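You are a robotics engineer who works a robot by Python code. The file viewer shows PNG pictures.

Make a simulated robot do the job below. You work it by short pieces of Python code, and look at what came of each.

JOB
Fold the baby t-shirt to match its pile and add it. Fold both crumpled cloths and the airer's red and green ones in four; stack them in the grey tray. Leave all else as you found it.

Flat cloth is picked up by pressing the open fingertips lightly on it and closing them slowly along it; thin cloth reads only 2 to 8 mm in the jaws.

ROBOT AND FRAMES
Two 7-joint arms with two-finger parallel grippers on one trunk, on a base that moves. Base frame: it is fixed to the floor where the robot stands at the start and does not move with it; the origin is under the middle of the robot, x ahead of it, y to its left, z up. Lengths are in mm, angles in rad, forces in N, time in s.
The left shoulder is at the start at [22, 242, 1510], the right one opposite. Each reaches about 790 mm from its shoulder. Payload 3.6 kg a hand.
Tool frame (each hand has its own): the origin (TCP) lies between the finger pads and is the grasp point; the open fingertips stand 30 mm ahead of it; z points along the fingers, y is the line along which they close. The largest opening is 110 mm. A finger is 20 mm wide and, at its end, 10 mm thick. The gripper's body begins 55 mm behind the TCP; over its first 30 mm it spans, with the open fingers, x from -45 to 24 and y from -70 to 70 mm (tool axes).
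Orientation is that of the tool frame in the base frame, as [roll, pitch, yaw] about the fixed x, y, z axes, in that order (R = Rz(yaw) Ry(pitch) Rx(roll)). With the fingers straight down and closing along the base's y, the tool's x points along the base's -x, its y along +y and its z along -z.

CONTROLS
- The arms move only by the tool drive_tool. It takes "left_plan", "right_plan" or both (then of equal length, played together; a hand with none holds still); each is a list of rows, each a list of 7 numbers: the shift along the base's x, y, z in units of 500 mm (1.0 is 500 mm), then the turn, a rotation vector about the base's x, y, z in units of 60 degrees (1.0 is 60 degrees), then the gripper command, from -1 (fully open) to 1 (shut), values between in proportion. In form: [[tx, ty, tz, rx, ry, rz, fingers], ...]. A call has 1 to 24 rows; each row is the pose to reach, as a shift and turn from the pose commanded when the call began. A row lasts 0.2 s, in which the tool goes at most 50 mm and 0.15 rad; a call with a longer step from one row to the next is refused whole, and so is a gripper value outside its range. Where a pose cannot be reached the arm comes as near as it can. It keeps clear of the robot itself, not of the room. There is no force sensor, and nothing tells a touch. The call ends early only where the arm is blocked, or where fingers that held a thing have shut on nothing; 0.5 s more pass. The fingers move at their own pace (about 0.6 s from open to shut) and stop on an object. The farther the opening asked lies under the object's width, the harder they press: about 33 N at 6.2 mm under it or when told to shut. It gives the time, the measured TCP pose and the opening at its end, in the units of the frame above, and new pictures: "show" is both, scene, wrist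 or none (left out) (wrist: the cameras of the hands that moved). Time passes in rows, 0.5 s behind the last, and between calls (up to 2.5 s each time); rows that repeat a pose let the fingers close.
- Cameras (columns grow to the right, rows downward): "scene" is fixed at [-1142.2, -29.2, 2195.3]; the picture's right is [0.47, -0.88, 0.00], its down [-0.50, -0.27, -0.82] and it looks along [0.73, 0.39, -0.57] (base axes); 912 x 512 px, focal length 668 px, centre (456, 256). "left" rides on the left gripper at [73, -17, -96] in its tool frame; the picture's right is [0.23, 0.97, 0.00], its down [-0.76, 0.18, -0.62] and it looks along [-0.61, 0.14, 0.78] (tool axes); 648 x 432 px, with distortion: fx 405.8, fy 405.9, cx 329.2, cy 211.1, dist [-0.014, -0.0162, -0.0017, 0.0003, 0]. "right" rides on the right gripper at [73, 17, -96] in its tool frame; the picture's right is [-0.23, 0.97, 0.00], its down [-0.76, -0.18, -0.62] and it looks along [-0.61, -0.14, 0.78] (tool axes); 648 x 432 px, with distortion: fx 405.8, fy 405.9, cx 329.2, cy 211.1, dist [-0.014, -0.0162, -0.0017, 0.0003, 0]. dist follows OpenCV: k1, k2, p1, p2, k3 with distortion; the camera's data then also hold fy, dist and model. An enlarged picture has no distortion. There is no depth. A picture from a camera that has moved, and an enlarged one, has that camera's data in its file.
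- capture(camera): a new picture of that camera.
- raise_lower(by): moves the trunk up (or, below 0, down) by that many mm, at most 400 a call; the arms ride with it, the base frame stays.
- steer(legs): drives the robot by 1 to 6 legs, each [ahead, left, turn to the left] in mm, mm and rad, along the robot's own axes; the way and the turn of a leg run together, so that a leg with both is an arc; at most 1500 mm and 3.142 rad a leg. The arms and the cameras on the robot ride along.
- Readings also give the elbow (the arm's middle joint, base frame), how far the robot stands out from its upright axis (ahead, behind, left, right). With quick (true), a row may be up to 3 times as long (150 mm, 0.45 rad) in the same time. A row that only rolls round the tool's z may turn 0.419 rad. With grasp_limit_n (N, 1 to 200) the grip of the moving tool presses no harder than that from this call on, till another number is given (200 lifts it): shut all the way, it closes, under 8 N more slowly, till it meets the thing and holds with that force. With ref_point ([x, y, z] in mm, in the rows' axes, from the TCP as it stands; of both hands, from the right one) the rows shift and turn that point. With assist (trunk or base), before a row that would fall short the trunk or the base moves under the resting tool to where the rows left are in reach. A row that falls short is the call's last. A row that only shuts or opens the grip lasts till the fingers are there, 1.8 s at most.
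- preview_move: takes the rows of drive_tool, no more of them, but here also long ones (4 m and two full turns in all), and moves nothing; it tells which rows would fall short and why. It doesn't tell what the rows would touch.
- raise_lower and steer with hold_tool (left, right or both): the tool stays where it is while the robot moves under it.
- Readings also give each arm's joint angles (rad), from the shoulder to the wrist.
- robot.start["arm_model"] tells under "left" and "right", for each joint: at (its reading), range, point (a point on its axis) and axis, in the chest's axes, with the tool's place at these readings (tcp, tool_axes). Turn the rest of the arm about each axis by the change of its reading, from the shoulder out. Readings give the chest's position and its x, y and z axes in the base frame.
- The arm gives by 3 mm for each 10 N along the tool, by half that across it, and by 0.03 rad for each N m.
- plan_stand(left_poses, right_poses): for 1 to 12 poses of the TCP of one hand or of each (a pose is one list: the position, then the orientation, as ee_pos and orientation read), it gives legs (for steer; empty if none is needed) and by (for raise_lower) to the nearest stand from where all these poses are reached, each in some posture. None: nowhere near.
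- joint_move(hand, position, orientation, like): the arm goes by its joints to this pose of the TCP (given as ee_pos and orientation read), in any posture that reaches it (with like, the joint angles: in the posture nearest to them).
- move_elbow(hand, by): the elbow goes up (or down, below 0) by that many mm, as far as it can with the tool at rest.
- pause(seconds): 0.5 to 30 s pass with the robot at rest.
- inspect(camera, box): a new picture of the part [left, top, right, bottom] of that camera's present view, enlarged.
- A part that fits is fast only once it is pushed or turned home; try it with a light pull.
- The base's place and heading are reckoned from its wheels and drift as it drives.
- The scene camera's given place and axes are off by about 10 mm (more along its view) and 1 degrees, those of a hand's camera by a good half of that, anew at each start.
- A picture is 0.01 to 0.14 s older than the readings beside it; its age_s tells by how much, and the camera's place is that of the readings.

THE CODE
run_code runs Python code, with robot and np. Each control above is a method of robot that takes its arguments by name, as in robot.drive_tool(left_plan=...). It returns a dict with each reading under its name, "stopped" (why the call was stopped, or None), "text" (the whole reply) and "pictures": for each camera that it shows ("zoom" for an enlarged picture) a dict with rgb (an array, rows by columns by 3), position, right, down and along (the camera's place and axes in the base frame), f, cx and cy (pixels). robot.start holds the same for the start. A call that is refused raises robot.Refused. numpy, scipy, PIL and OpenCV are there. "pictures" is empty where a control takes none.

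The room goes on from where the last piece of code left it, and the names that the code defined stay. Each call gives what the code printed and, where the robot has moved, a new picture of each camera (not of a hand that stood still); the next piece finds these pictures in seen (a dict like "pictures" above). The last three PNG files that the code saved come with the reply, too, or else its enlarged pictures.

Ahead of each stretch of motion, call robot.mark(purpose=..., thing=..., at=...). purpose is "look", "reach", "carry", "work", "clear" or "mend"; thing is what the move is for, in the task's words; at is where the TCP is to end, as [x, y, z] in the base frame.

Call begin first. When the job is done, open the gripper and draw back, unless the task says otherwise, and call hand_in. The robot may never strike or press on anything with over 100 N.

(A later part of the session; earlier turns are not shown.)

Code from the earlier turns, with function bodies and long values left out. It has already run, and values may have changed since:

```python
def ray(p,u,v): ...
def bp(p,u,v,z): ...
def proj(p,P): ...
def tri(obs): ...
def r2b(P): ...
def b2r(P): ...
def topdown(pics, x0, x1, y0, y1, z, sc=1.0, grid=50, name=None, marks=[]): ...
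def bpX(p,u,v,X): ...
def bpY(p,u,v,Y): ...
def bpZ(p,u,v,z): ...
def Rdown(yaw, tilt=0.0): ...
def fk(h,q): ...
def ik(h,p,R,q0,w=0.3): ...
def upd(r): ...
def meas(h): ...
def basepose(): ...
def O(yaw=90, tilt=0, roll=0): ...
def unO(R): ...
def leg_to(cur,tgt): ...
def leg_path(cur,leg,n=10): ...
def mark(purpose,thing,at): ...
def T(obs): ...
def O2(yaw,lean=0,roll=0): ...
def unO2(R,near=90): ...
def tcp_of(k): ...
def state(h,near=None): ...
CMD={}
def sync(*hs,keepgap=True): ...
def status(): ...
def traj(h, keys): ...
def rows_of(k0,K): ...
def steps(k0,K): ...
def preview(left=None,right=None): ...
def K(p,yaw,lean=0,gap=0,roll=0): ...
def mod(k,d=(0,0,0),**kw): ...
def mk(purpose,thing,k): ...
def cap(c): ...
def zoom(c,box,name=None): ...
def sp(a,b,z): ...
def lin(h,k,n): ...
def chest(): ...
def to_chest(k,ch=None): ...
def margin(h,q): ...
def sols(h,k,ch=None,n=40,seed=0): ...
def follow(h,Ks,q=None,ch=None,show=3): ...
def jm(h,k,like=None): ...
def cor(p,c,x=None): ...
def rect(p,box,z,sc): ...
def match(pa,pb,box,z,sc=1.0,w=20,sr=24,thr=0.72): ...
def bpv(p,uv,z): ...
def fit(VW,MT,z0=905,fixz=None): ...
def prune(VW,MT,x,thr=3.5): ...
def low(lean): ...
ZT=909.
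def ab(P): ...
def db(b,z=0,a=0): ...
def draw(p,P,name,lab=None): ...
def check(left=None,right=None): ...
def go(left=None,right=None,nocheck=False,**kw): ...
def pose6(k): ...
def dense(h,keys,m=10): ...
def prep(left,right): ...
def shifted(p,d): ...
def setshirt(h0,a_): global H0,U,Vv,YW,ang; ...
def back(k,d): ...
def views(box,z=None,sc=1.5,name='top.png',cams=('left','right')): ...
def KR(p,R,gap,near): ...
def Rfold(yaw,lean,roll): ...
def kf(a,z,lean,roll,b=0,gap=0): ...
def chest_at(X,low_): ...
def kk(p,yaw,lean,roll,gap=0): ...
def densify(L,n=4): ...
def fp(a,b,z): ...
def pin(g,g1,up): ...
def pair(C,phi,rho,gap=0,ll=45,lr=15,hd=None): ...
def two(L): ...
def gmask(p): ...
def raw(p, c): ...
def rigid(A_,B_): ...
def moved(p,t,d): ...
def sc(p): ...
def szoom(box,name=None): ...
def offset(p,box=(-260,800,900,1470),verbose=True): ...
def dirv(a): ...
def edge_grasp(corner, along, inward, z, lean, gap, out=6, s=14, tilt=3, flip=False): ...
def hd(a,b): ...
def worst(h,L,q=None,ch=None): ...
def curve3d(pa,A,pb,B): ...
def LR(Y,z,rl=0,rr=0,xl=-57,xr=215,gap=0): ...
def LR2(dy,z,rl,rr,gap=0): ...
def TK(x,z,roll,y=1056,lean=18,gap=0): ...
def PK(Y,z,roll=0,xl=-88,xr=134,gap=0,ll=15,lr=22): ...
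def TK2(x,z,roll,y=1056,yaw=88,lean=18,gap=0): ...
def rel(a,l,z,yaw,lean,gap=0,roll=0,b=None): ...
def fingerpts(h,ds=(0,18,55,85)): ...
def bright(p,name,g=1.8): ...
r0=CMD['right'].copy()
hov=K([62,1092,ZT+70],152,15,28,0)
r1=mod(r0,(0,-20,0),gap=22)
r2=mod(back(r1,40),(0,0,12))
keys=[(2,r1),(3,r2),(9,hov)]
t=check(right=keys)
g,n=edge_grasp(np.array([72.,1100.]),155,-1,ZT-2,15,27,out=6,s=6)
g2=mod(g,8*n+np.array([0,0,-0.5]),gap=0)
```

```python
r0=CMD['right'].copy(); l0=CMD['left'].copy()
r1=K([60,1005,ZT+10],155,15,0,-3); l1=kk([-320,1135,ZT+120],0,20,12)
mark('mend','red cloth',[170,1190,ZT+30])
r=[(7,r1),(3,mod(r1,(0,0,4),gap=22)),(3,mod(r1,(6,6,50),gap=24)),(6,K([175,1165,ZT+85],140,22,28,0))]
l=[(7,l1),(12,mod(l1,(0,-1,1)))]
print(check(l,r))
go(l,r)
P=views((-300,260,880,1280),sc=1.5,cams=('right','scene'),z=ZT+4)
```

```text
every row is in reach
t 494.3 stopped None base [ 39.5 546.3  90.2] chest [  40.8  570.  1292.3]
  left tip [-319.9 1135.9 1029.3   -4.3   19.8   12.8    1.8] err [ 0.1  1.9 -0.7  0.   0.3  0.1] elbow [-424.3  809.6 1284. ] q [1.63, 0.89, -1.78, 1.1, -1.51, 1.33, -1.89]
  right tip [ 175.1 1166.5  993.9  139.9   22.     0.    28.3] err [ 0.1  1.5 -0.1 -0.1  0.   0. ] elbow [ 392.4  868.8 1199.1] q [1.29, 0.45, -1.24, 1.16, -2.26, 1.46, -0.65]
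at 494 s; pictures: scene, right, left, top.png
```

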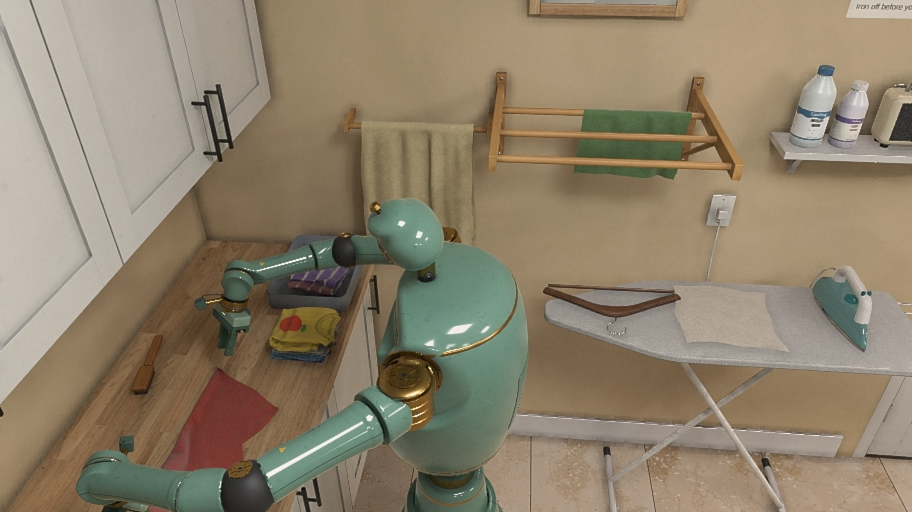

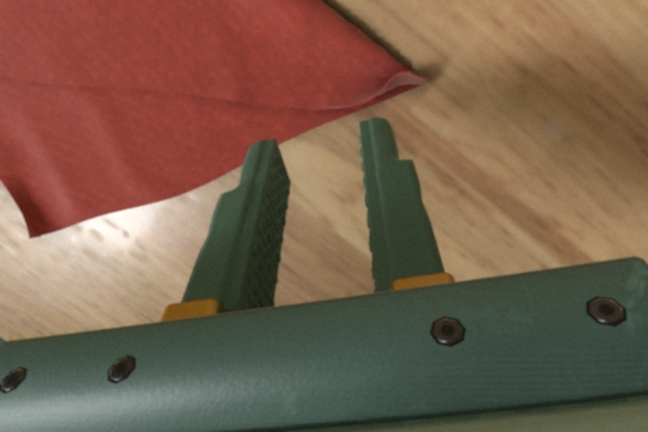

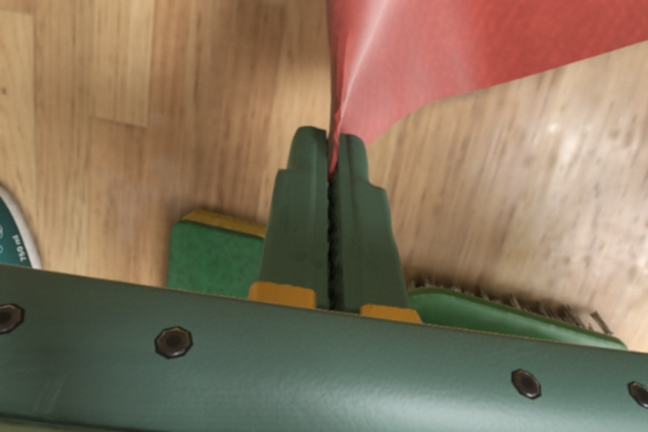

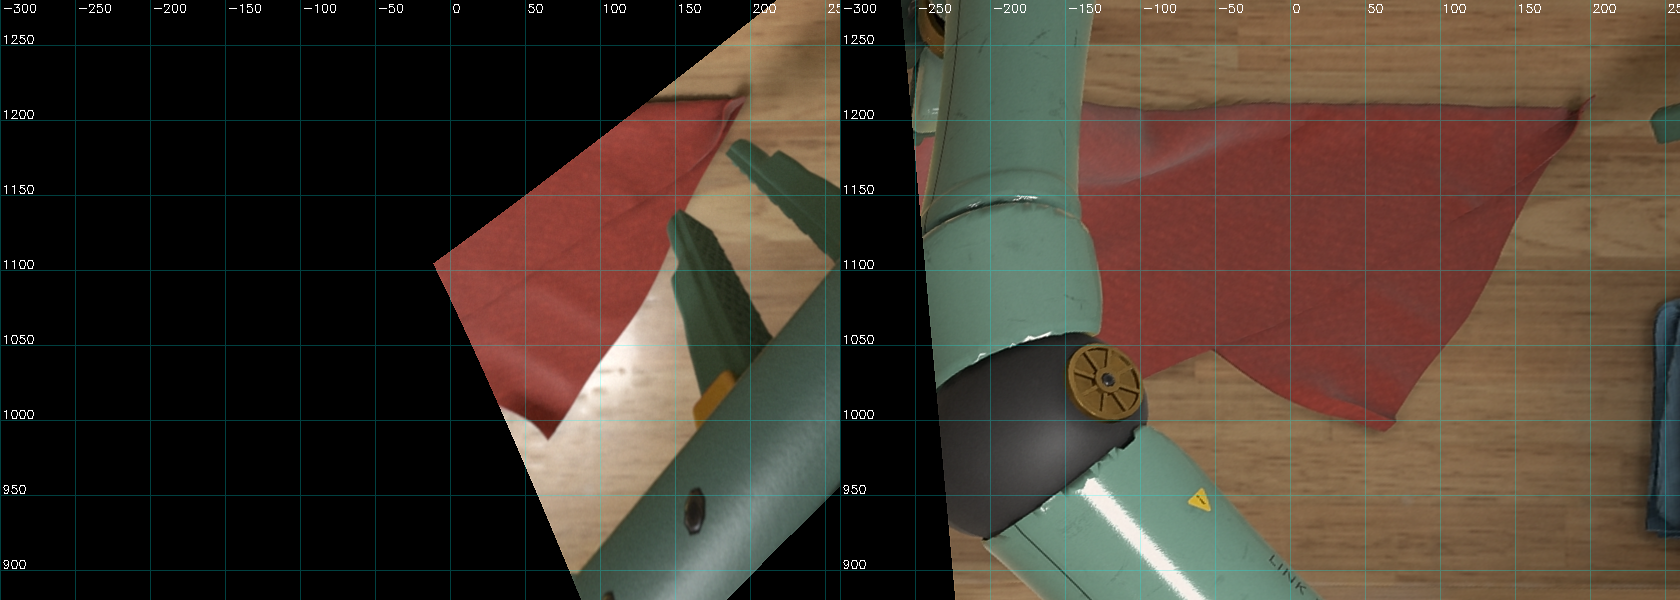

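```python
g,n=edge_grasp(np.array([194.,1213.]),120,1,ZT-1.5,30,34,out=7,s=-2)
print(g,n,check(right=[(3,mod(g,(2,-5,22))),(4,g)]))
mk('mend','red cloth',g)
go(right=[(4,mod(g,(3,-5,22))),(4,g)])
g2=mod(g,7*n+np.array([0,0,-0.5]),gap=0)
go(right=[(5,g2),(1,mod(g2,(0,0,2)))])
a=zoom('right',[200,40,470,220],'a.png')
```

```text
[ 182.  1213.8  912.5  118.3   30.     3.5   34. ] [-0.9 -0.5  0. ] every row is in reach
t 496.4 stopped None base [ 39.5 546.3  90.2] chest [  40.9  569.9 1292.3]
  left tip [-319.9 1135.7 1029.3   -4.3   19.7   12.8    1.8] err [ 0.1  1.7 -0.7  0.   0.2  0. ] elbow [-424.3  809.6 1284. ] q [1.63, 0.89, -1.78, 1.1, -1.51, 1.33, -1.89]
  right tip [ 182.6 1215.3  913.   118.1   29.8    3.5   34.3] err [ 0.6  1.5  0.5 -0.2 -0.2  0. ] elbow [ 354.4  861.3 1151.9] q [1.12, 0.31, -1.11, 0.87, -2.33, 1.1, -0.36]
t 498.4 stopped None base [ 39.5 546.3  90.2] chest [  40.8  570.1 1292.2]
  left tip [-319.9 1136.  1029.1   -4.3   19.8   12.8    1.8] err [ 0.1  2.  -0.9  0.   0.2  0.1] elbow [-424.3  809.6 1284. ] q [1.63, 0.89, -1.78, 1.1, -1.51, 1.33, -1.89]
  right tip [ 175.8 1212.1  913.9  118.3   30.2    3.4    2.6] err [-0.2  1.9 -0.1  0.   0.2 -0. ] elbow [ 355.8  859.3 1150.1] q [1.11, 0.32, -1.12, 0.91, -2.35, 1.1, -0.33]
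at 498 s; pictures: scene, right, a.png
```

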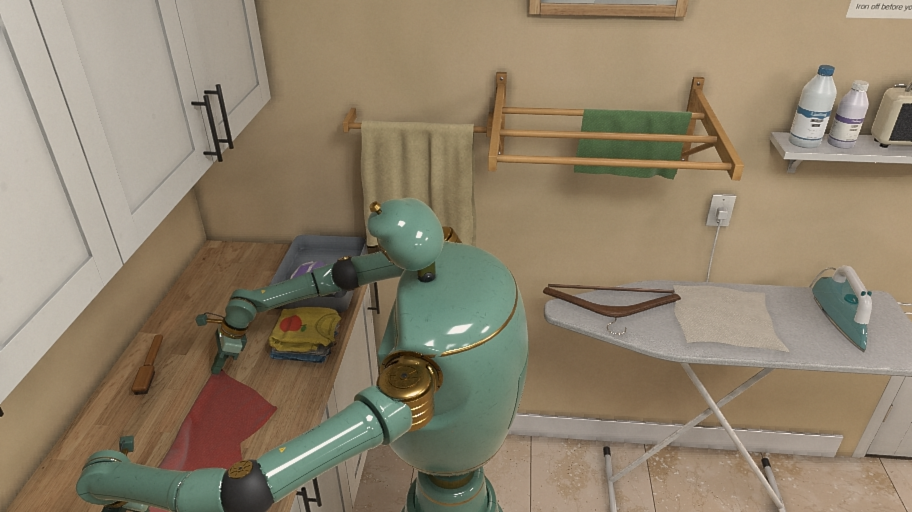

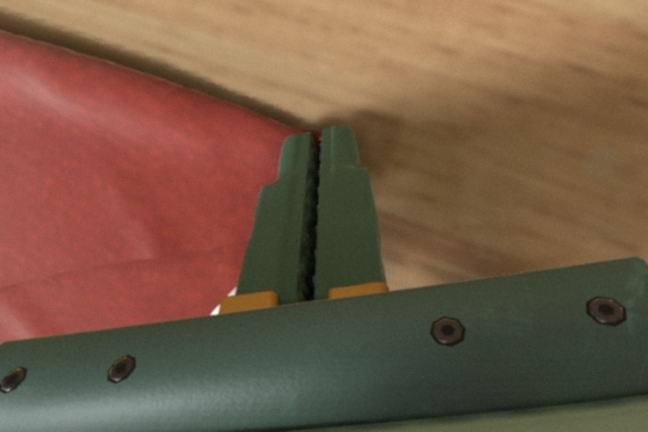

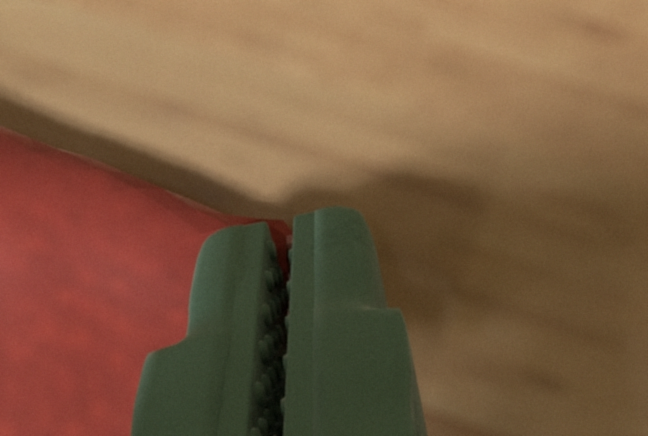

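```python
up=[(4,1200,110,30,20),(4,1205,225,30,28),(3,1195,280,28,28)]
dn=[(2,1150,258,25,22),(3,1075,190,22,12),(3,990,100,18,3),(3,935,48,15,0),(3,898,20,14,0)]
r=[(n,K([172,Y,ZT+z],118,le,0,0)) for n,Y,z,le,ro in up+dn]
zl=[160,235,282,260,195,135,110,100]; Yl=[1170,1200,1195,1150,1075,1000,955,930]; xl=[-330,-335,-335,-335,-335,-332,-328,-325]
l=[(n,kk([xl[i],Yl[i],ZT+zl[i]],0,20,ro)) for i,(n,Y,z,le,ro) in enumerate(up+dn)]
print(check(l,r),worst('right',[CMD['right']]+[k for n,k in r]))
mk('mend','red cloth',r[-1][1])
go(l,r)
P=views((-400,260,860,1280),sc=0.95,cams=('left','right','scene'))
ZC=szoom([170,360,320,480],'c.png'); bright(ZC,'c.png',1.4)
```

```text
every row is in reach (0, np.float64(0.04), np.float64(480.0))
t 504.9 stopped None base [ 39.5 546.3  90.2] chest [  40.9  570.  1294.4]
  left tip [-325.1  932.4 1008.4   -0.    19.9   -0.2    1.8] err [-0.1  2.4 -0.6 -0.  -0.1 -0.2] elbow [-502.8  672.2 1288.1] q [1.68, 1.39, -1.87, 1.87, -1.7, 1.4, -1.59]
  right tip [171.6 899.  928.6 117.9  13.9  -0.1   2.6] err [-0.4  1.  -0.4 -0.1 -0.1 -0.1] elbow [ 479.1  789.2 1153.9] q [1.02, 0.77, -1.46, 2.24, -2.85, 1.74, 0.43]
at 505 s; pictures: scene, right, left, top.png, c.png
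```

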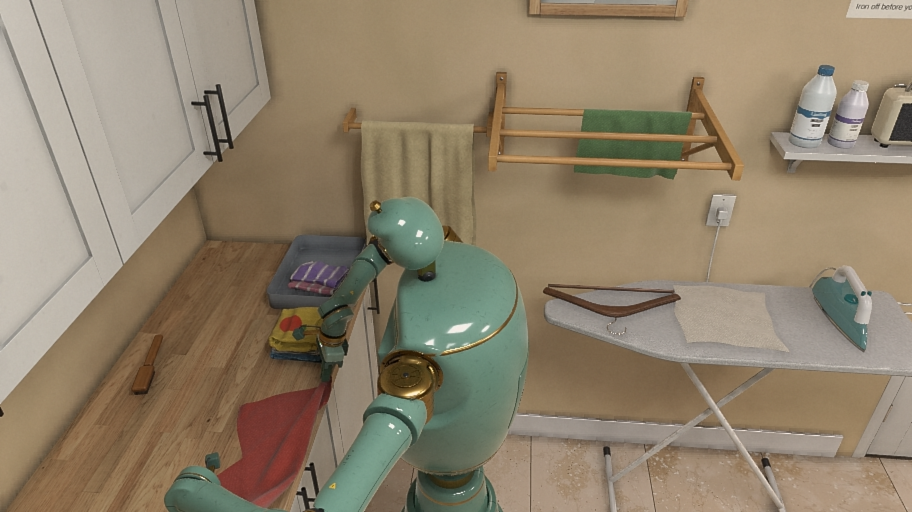

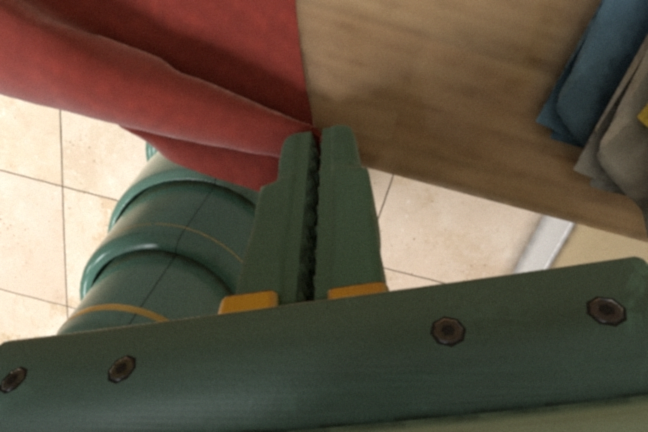

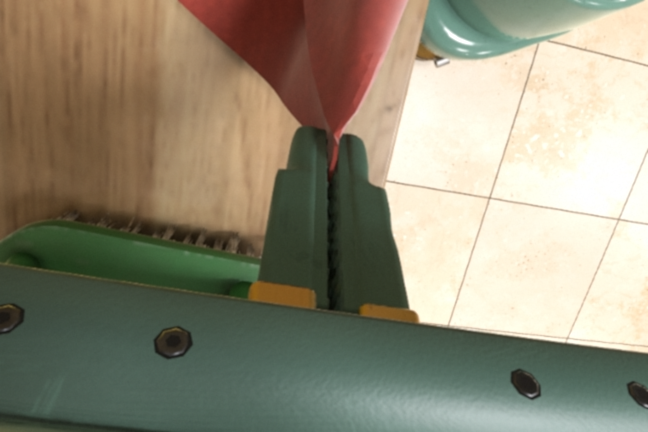

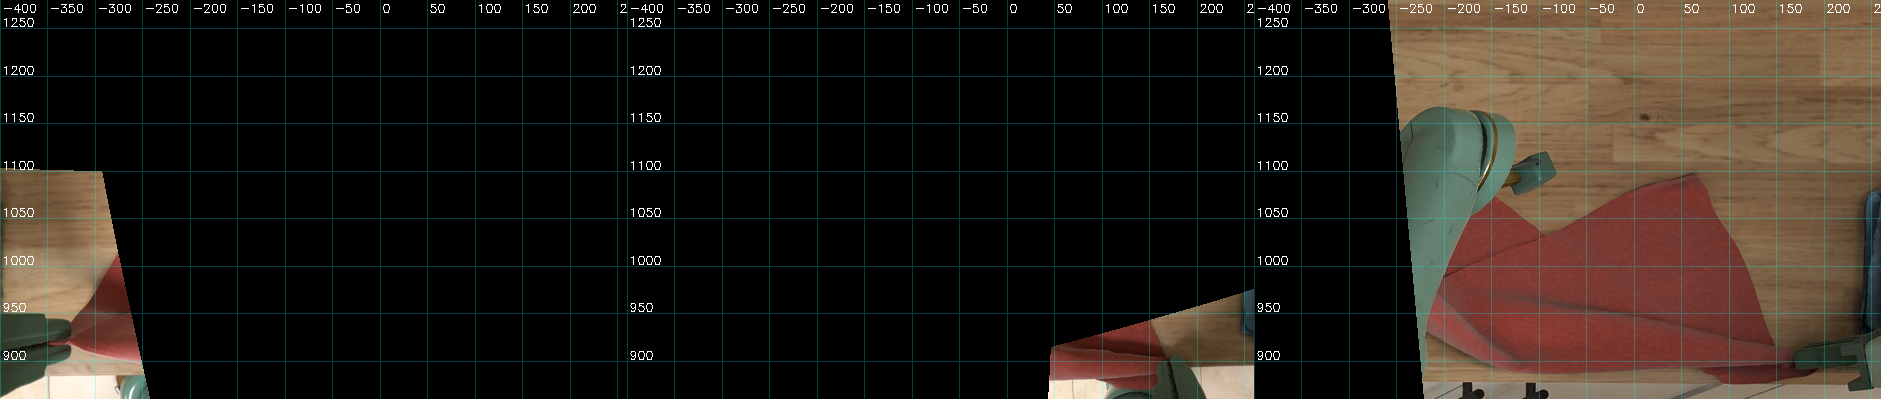

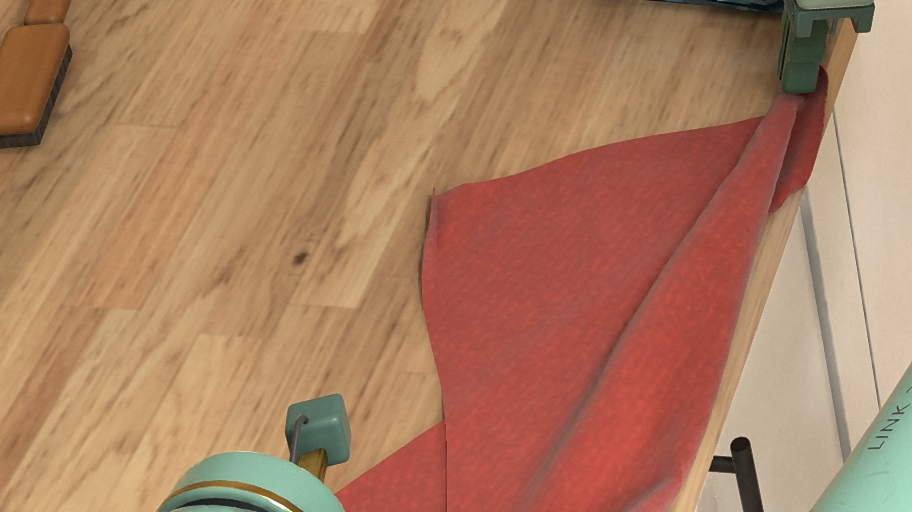

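```python
r0=CMD['right'].copy(); r1=mod(r0,(-4,6,0),gap=22); r2=mod(r0,(-8,16,45),gap=22,yaw=125)
hov=K([55,1080,ZT+70],194,14,27,0)
keys=[(3,r1),(3,r2),(9,hov)]
print(check(right=keys))
mk('reach','red cloth',hov)
go(right=keys)
P=views((-40,160,1000,1160),sc=3,cams=('right','scene'),z=ZT+3)
a=zoom('right',[200,20,470,200],'a.png')
```

```text
every row is in reach
t 509.2 stopped None base [ 39.6 546.3  90.2] chest [  41.3  569.7 1294.5]
  left tip [-324.7  932.1 1008.5   -0.    19.9   -0.2    1.8] err [ 0.3  2.1 -0.5 -0.  -0.1 -0.2] elbow [-502.8  672.2 1288.1] q [1.68, 1.39, -1.87, 1.87, -1.7, 1.4, -1.59]
  right tip [  55.5 1081.4  978.3  193.9   14.     0.2   27.6] err [ 0.5  1.4 -0.7 -0.1 -0.   0.2] elbow [ 312.8  893.9 1226.2] q [1.42, 0.19, -1.52, 1.08, -2.04, 1.59, -1.42]
at 509 s; pictures: scene, right, top.png, a.png
```

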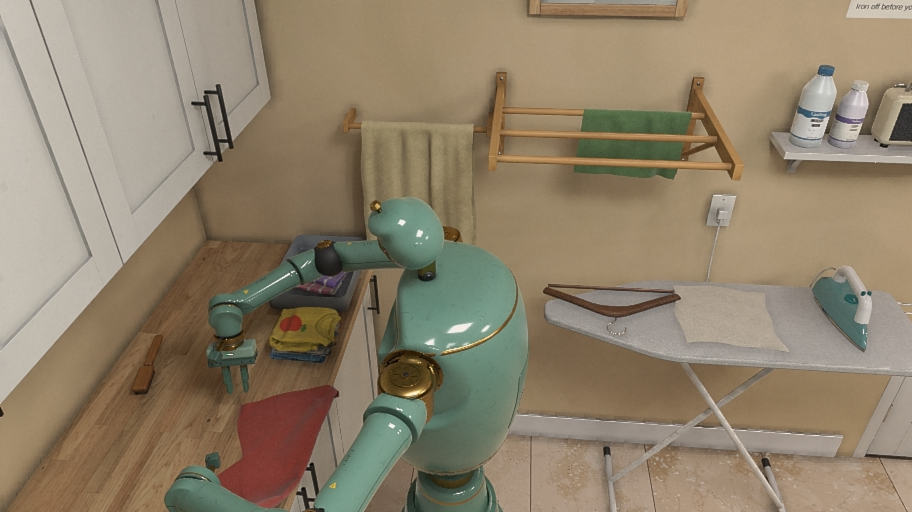

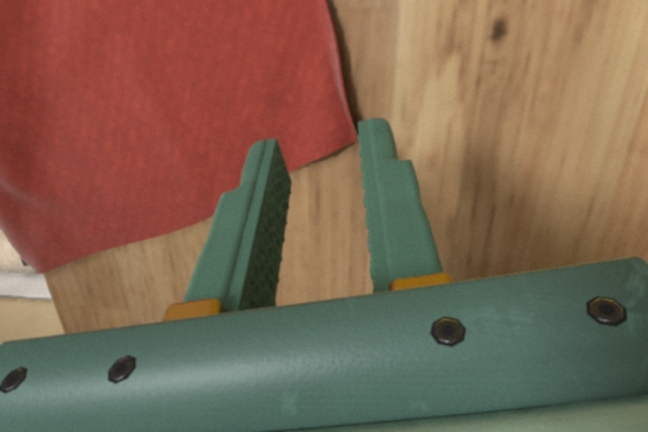

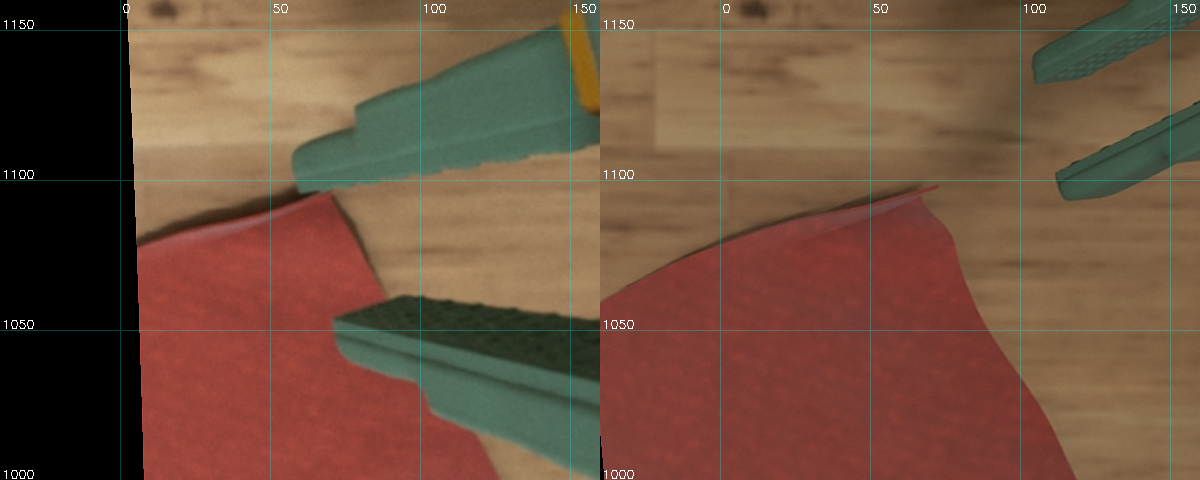

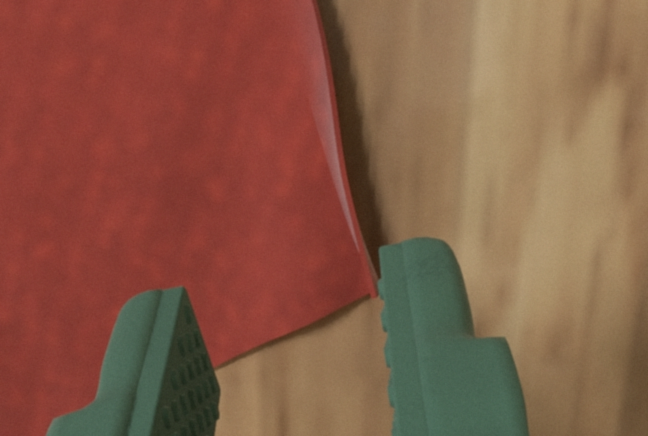

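```python
g,n=edge_grasp(np.array([70.,1096.]),196,1,ZT-1.5,14,27,out=7,s=6)
print(g,n)
mk('reach','red cloth',g)
go(right=[(3,mod(g,(2,2,22))),(4,g)])
g2=mod(g,7*n+np.array([0,0,-0.5]),gap=0)
mk('work','red cloth',g2)
go(right=[(5,g2),(1,mod(g2,(0,0,2)))])
a=zoom('right',[230,40,470,200],'a.png')
```

```text
[  56.7 1085.4  909.9  195.3   14.     3.1   27. ] [ 0.3 -1.   0. ]
t 510.8 stopped None base [ 39.5 546.3  90.2] chest [  41.1  569.7 1294.5]
  left tip [-324.9  932.2 1008.4   -0.    19.9   -0.2    1.8] err [ 0.1  2.2 -0.6 -0.  -0.1 -0.2] elbow [-502.8  672.2 1288.1] q [1.68, 1.39, -1.87, 1.87, -1.7, 1.4, -1.59]
  right tip [  57.  1087.7  911.1  195.1   13.9    3.    27.6] err [ 0.3  2.3  1.2 -0.2 -0.1 -0.1] elbow [ 272.8  887.1 1195.9] q [1.32, 0.06, -1.55, 0.78, -1.99, 1.53, -1.61]
t 512.9 stopped None base [ 39.5 546.3  90.2] chest [  40.9  569.6 1294.4]
  left tip [-325.   932.2 1008.3   -0.    19.9   -0.2    1.8] err [ 0.   2.2 -0.7 -0.  -0.1 -0.2] elbow [-502.8  672.2 1288.1] q [1.68, 1.39, -1.87, 1.87, -1.7, 1.4, -1.59]
  right tip [  58.4 1080.4  911.6  195.2   13.9    3.1    1.8] err [-0.2  1.7  0.2 -0.  -0.1  0. ] elbow [ 282.6  886.2 1195.2] q [1.32, 0.09, -1.56, 0.85, -2.0, 1.53, -1.57]
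at 513 s; pictures: scene, right, a.png
```

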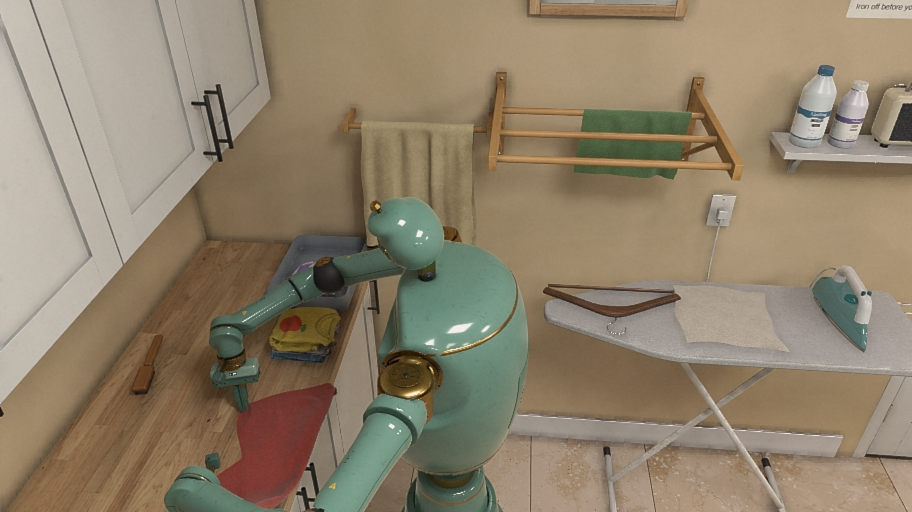

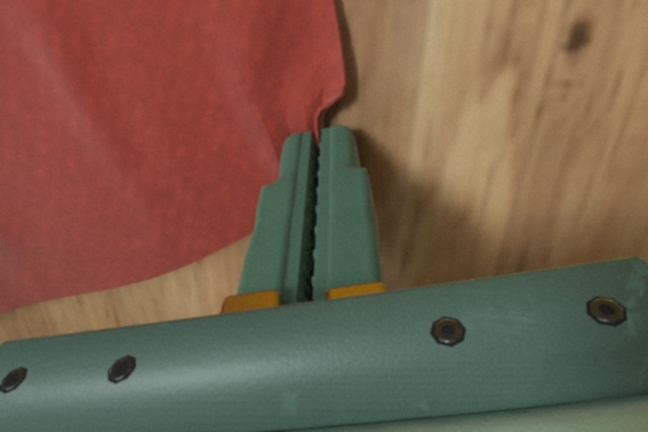

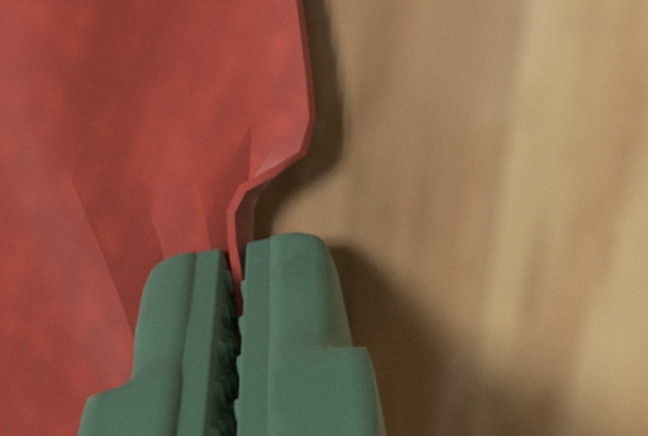

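```python
r=[(4,K([75,1050,ZT+100],190,14,0,0)),(5,K([120,970,ZT+240],183,14,0,0)),(5,K([138,880,ZT+292],180,14,0,0))]
l=[(4,K([-322,925,ZT+150],0,16,0,0)),(5,K([-312,905,ZT+255],0,10,0,0)),(5,K([-307,880,ZT+292],0,8,0,0))]
print(check(l,r),worst('right',[CMD['right']]+[k for n,k in r]))
mk('work','red cloth',r[-1][1])
go(l,r)
ZC=szoom([150,260,380,512],'c.png'); bright(ZC,'c.png',1.3)
```

```text
every row is in reach (0, np.float64(0.33), np.float64(465.0))
t 516.3 stopped None base [ 39.5 546.3  90.2] chest [  41.   570.8 1291.7]
  left tip [-307.   882.6 1200.3    0.1    8.1   -0.4    1.8] err [ 0.   2.6 -0.7  0.1  0.1 -0.4] elbow [-503.2  662.5 1328.9] q [2.17, 1.4, -1.7, 2.11, -1.95, 2.2, -1.58]
  right tip [ 138.   882.1 1200.6  180.1   13.9   -0.     1.8] err [-0.   2.1 -0.4  0.1 -0.1 -0. ] elbow [ 464.   842.8 1326.1] q [1.74, 0.7, -1.23, 2.18, -1.9, 1.96, -0.68]
at 517 s; pictures: scene, right, left, c.png
```

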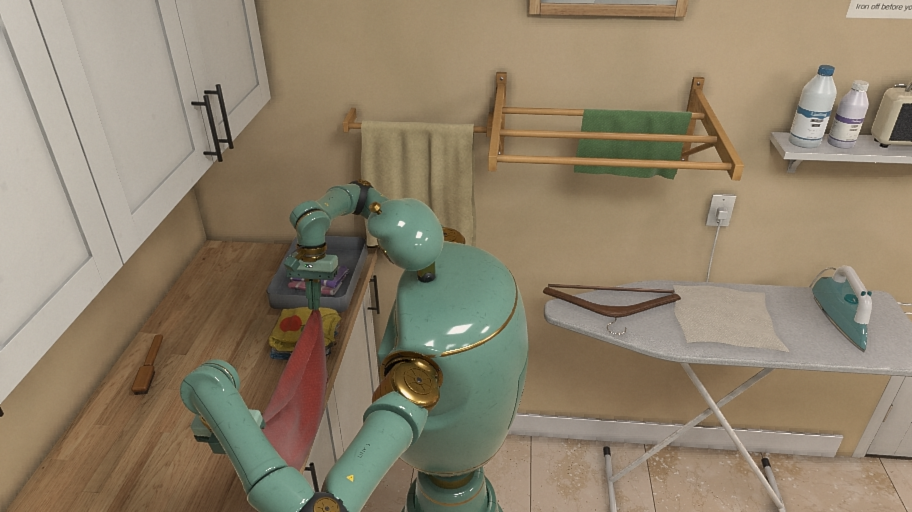

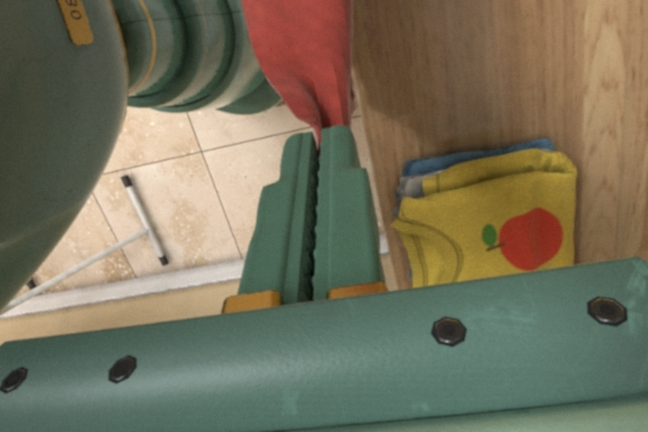

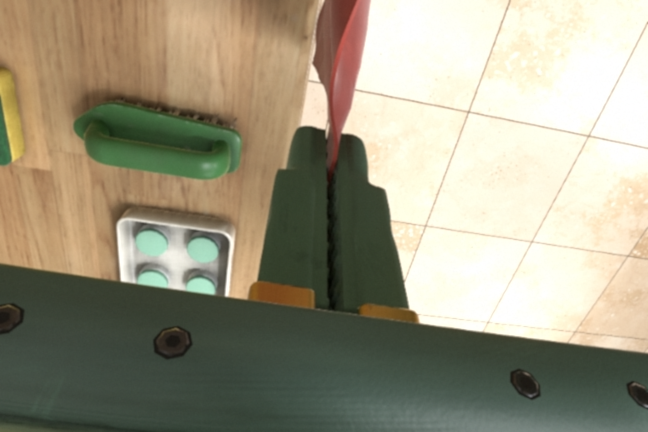

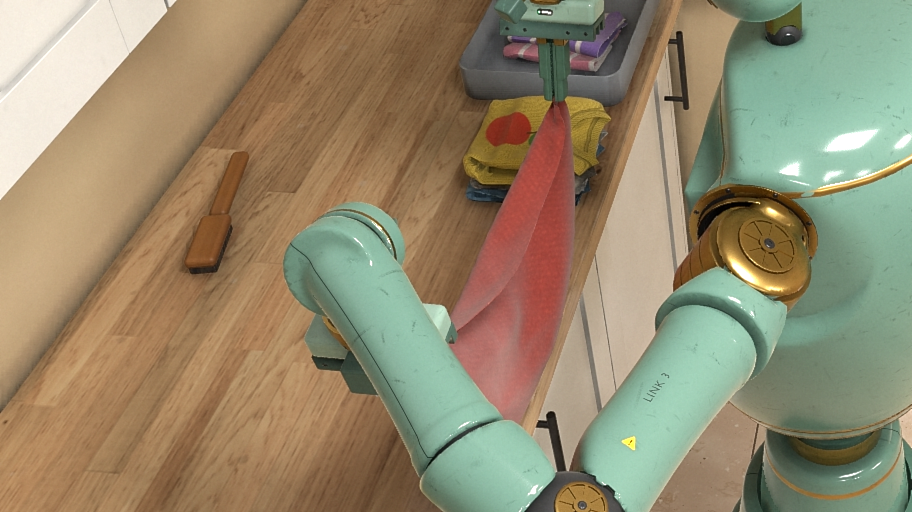

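```python
r=[(5,K([146,852,ZT+262],180,14,0,0))]; l=[(5,K([-317,852,ZT+262],0,6,0,0))]
print(check(l,r))
go(l,r)
ZC=szoom([190,280,380,512],'c.png'); bright(ZC,'c.png',1.3)
```

```text
every row is in reach
t 520.8 stopped None base [ 39.5 546.3  90.2] chest [  41.   570.5 1291.7]
  left tip [-317.2  854.2 1170.7   -0.     6.     0.     1.8] err [-0.2  2.2 -0.3 -0.   0.   0. ] elbow [-510.3  633.1 1310. ] q [2.14, 1.51, -1.71, 2.24, -2.01, 2.19, -1.56]
  right tip [ 146.3  854.2 1171.   180.1   14.    -0.     1.8] err [ 0.3  2.2 -0.   0.1  0.  -0. ] elbow [ 477.9  834.4 1307.9] q [1.67, 0.76, -1.23, 2.33, -1.93, 1.91, -0.59]
at 522 s; pictures: scene, right, left, c.png
```

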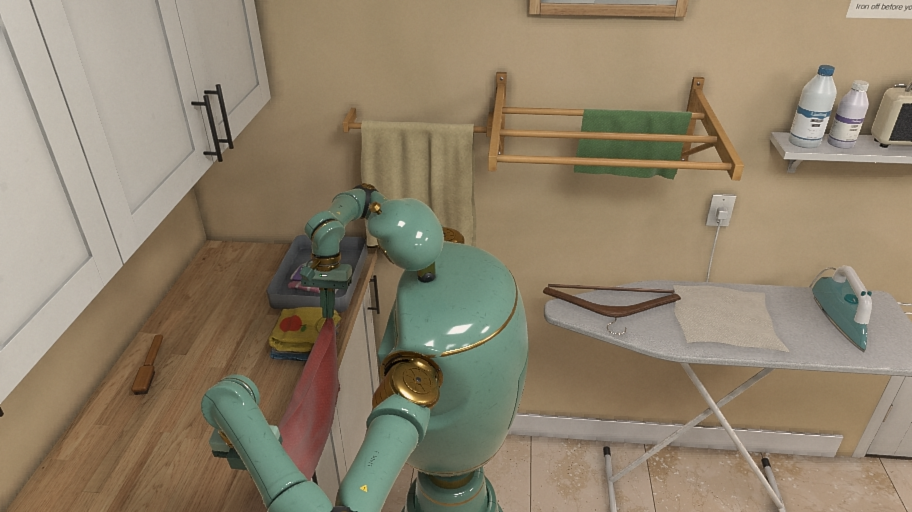

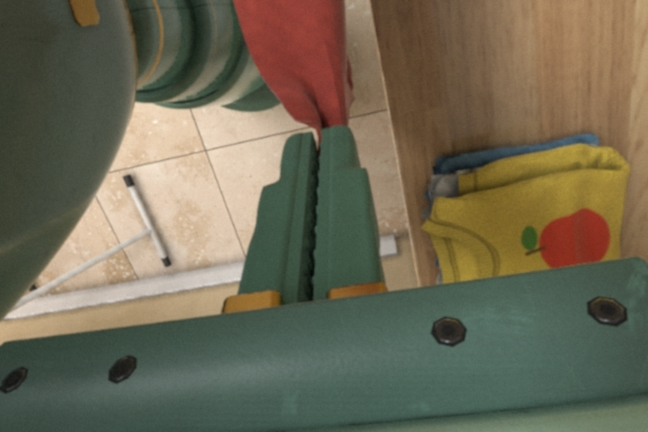

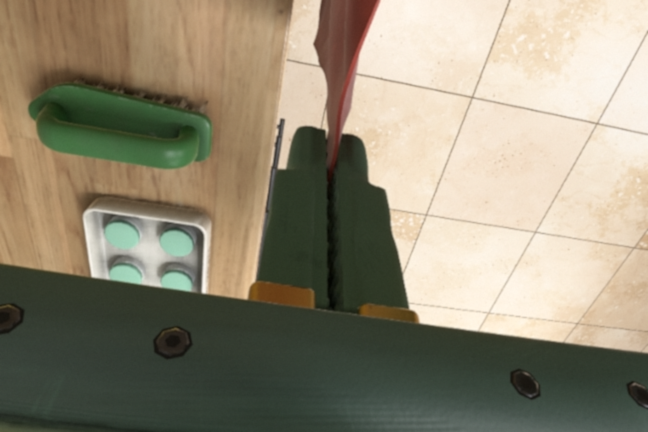

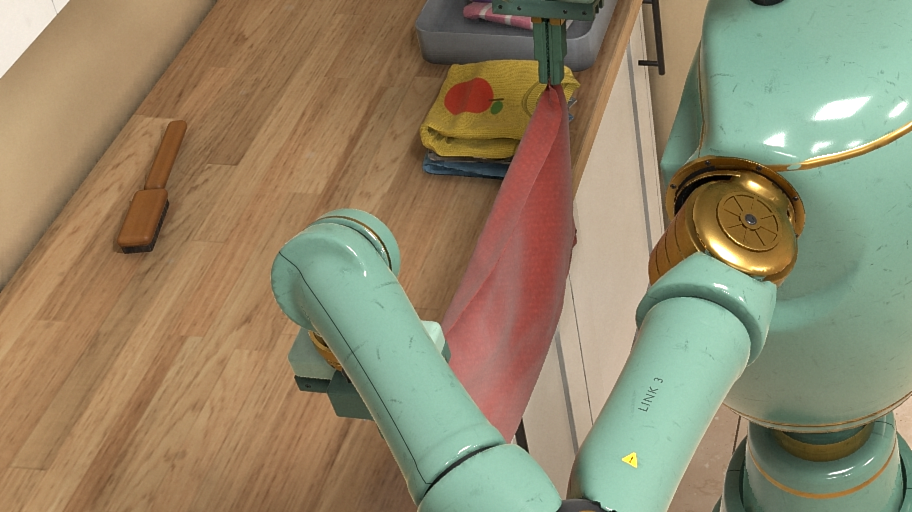

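```python
r=[(4,K([152,850,ZT+240],180,16,0,0))]; l=[(4,K([-323,850,ZT+240],0,14,0,0))]
print(check(l,r))
go(l,r)
ZC=szoom([190,280,380,512],'c.png'); bright(ZC,'c.png',1.3)
```

```text
every row is in reach
t 523.2 stopped None base [ 39.5 546.3  90.2] chest [  41.   570.5 1291.7]
  left tip [-322.7  852.  1148.3   -0.1   13.8    0.2    1.8] err [ 0.3  2.  -0.7 -0.1 -0.2  0.2] elbow [-513.5  606.1 1293. ] q [2.09, 1.61, -1.74, 2.21, -1.9, 2.03, -1.6]
  right tip [ 152.   851.4 1148.3  180.    15.7   -0.2    1.8] err [ 0.   1.4 -0.7 -0.  -0.3 -0.2] elbow [ 491.3  823.5 1290. ] q [1.6, 0.82, -1.24, 2.38, -1.96, 1.84, -0.58]
at 524 s; pictures: scene, right, left, c.png
```

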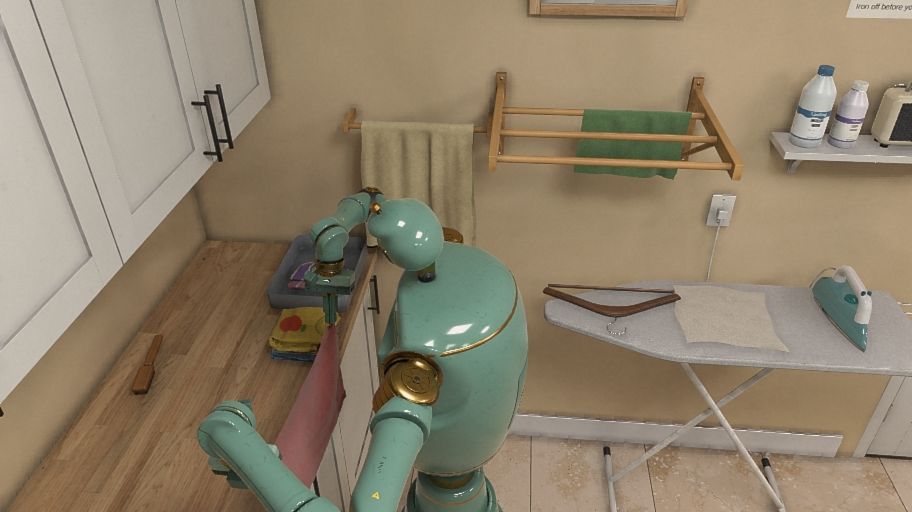

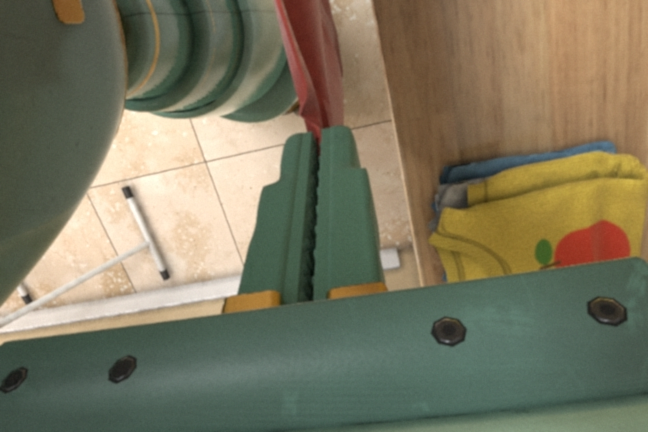

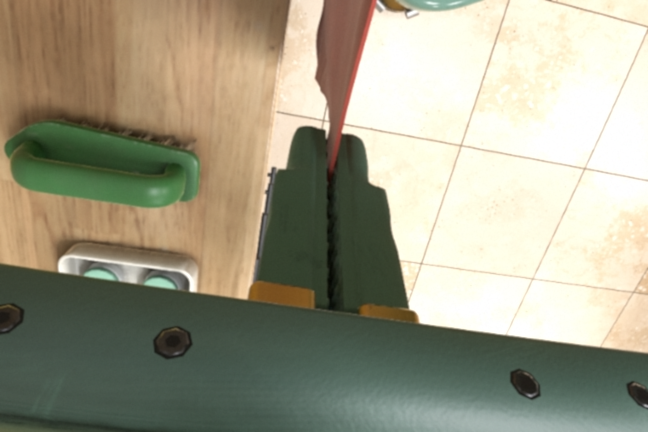

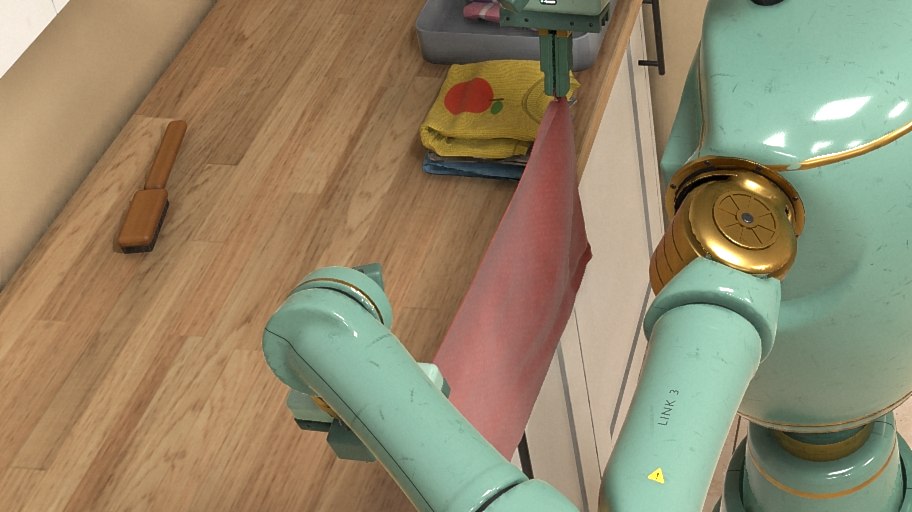

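```python
def PK(Y,z,roll=0,xl=-310,xr=164,gap=0,ll=13,lr=14):
    return (kk([xl,Y,ZT+z],0,ll,roll,gap),kk([xr,Y,ZT+z],180,lr,-roll,gap))
L_=[(2,PK(868,220,0,-319,155)),(3,PK(935,205,0,-314,160)),(3,PK(1015,180,3)),(3,PK(1090,150,6)),(4,PK(1142,128,10))]
l,r=two(L_)
print(check(l,r))
mark('work','red cloth',[170,1137,ZT+157])
go(l,r)
P=views((-400,260,880,1220),sc=0.95,cams=('left','right','scene'))
```

```text
every row is in reach
t 527.1 stopped None base [ 39.5 546.3  90.2] chest [  41.   570.5 1292.7]
  left tip [-309.8 1144.7 1036.    -2.4   12.7   10.1    1.8] err [ 0.2  2.7 -1.  -0.1 -0.1 -0.1] elbow [-406.9  824.8 1293. ] q [1.67, 0.81, -1.79, 1.09, -1.67, 1.4, -1.77]
  right tip [ 163.9 1144.1 1036.2  182.5   13.8  -10.3    1.8] err [-0.1  2.1 -0.8  0.   0.   0. ] elbow [ 396.7  878.7 1250. ] q [1.49, 0.46, -1.45, 1.24, -2.1, 1.52, -1.28]
at 527 s; pictures: scene, right, left, top.png
```

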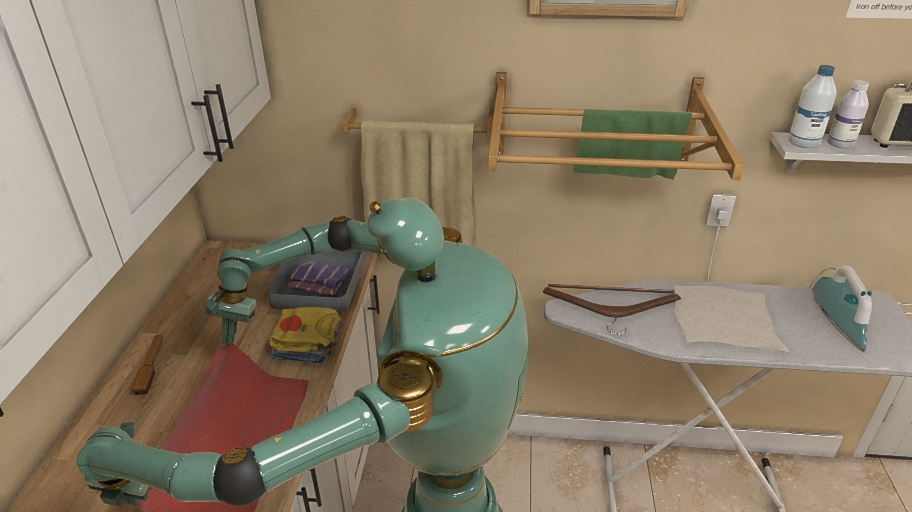

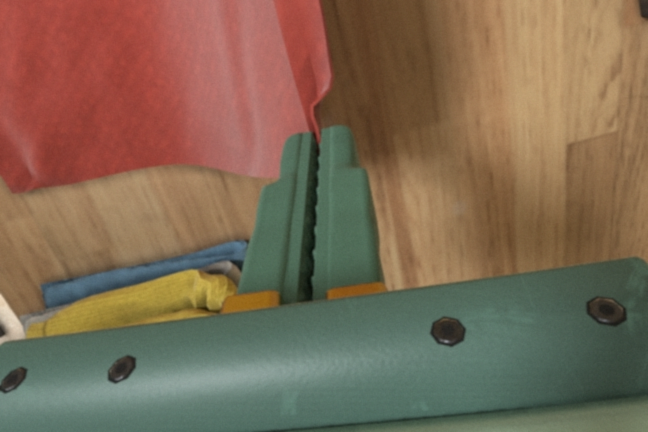

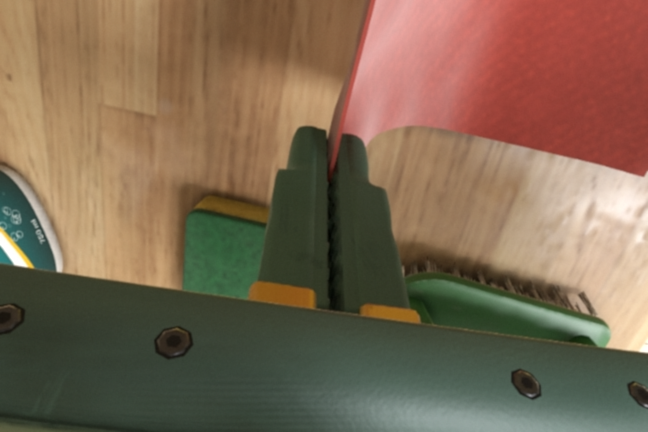

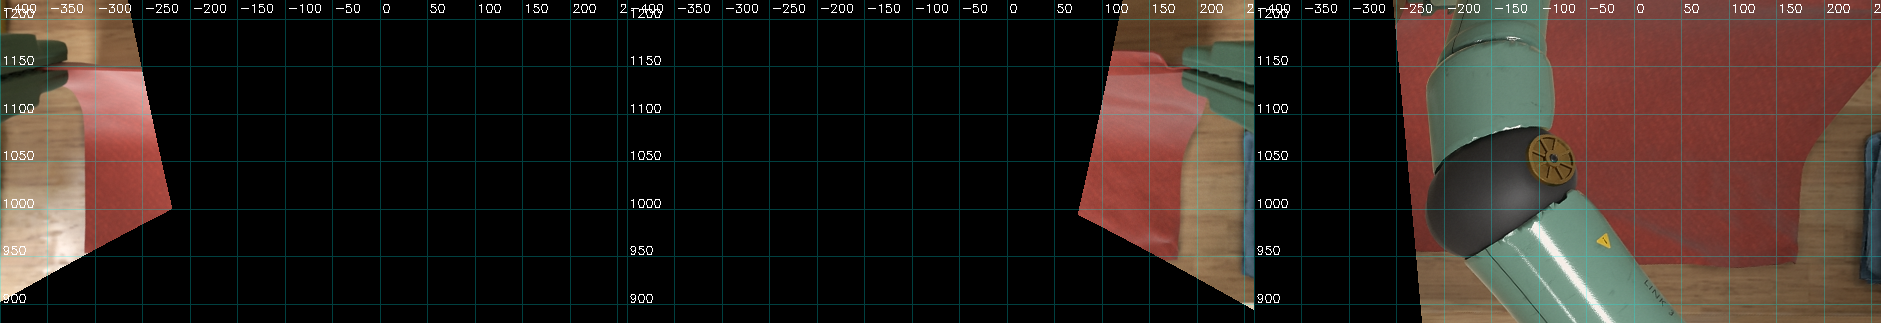

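```python
L_=[(3,PK(1092,126,16,-306,167)),(4,PK(1037,72,22,-304,169)),(4,PK(996,34,25,-303,170))]
l,r=two(L_)
print(check(l,r))
mark('work','red cloth',[177,983,ZT+60])
go(l,r)
P=views((-400,260,880,1220),sc=0.95,cams=('left','right','scene'))
```

```text
every row is in reach
t 530.1 stopped None base [ 39.5 546.3  90.2] chest [  40.9  570.3 1292.1]
  left tip [-303.3  997.9  942.2   -5.6   11.7   25.2    1.8] err [-0.3  1.9 -0.8  0.  -0.1 -0.4] elbow [-495.7  691.  1264. ] q [1.47, 1.32, -1.89, 1.95, -2.15, 0.78, -1.04]
  right tip [169.8 997.3 942.9 185.9  12.5 -25.4   1.8] err [-0.2  1.3 -0.1 -0.1 -0.2  0.3] elbow [ 487.4  802.  1184.9] q [1.18, 0.81, -1.55, 2.07, -2.74, 1.3, -0.59]
at 530 s; pictures: scene, right, left, top.png
```

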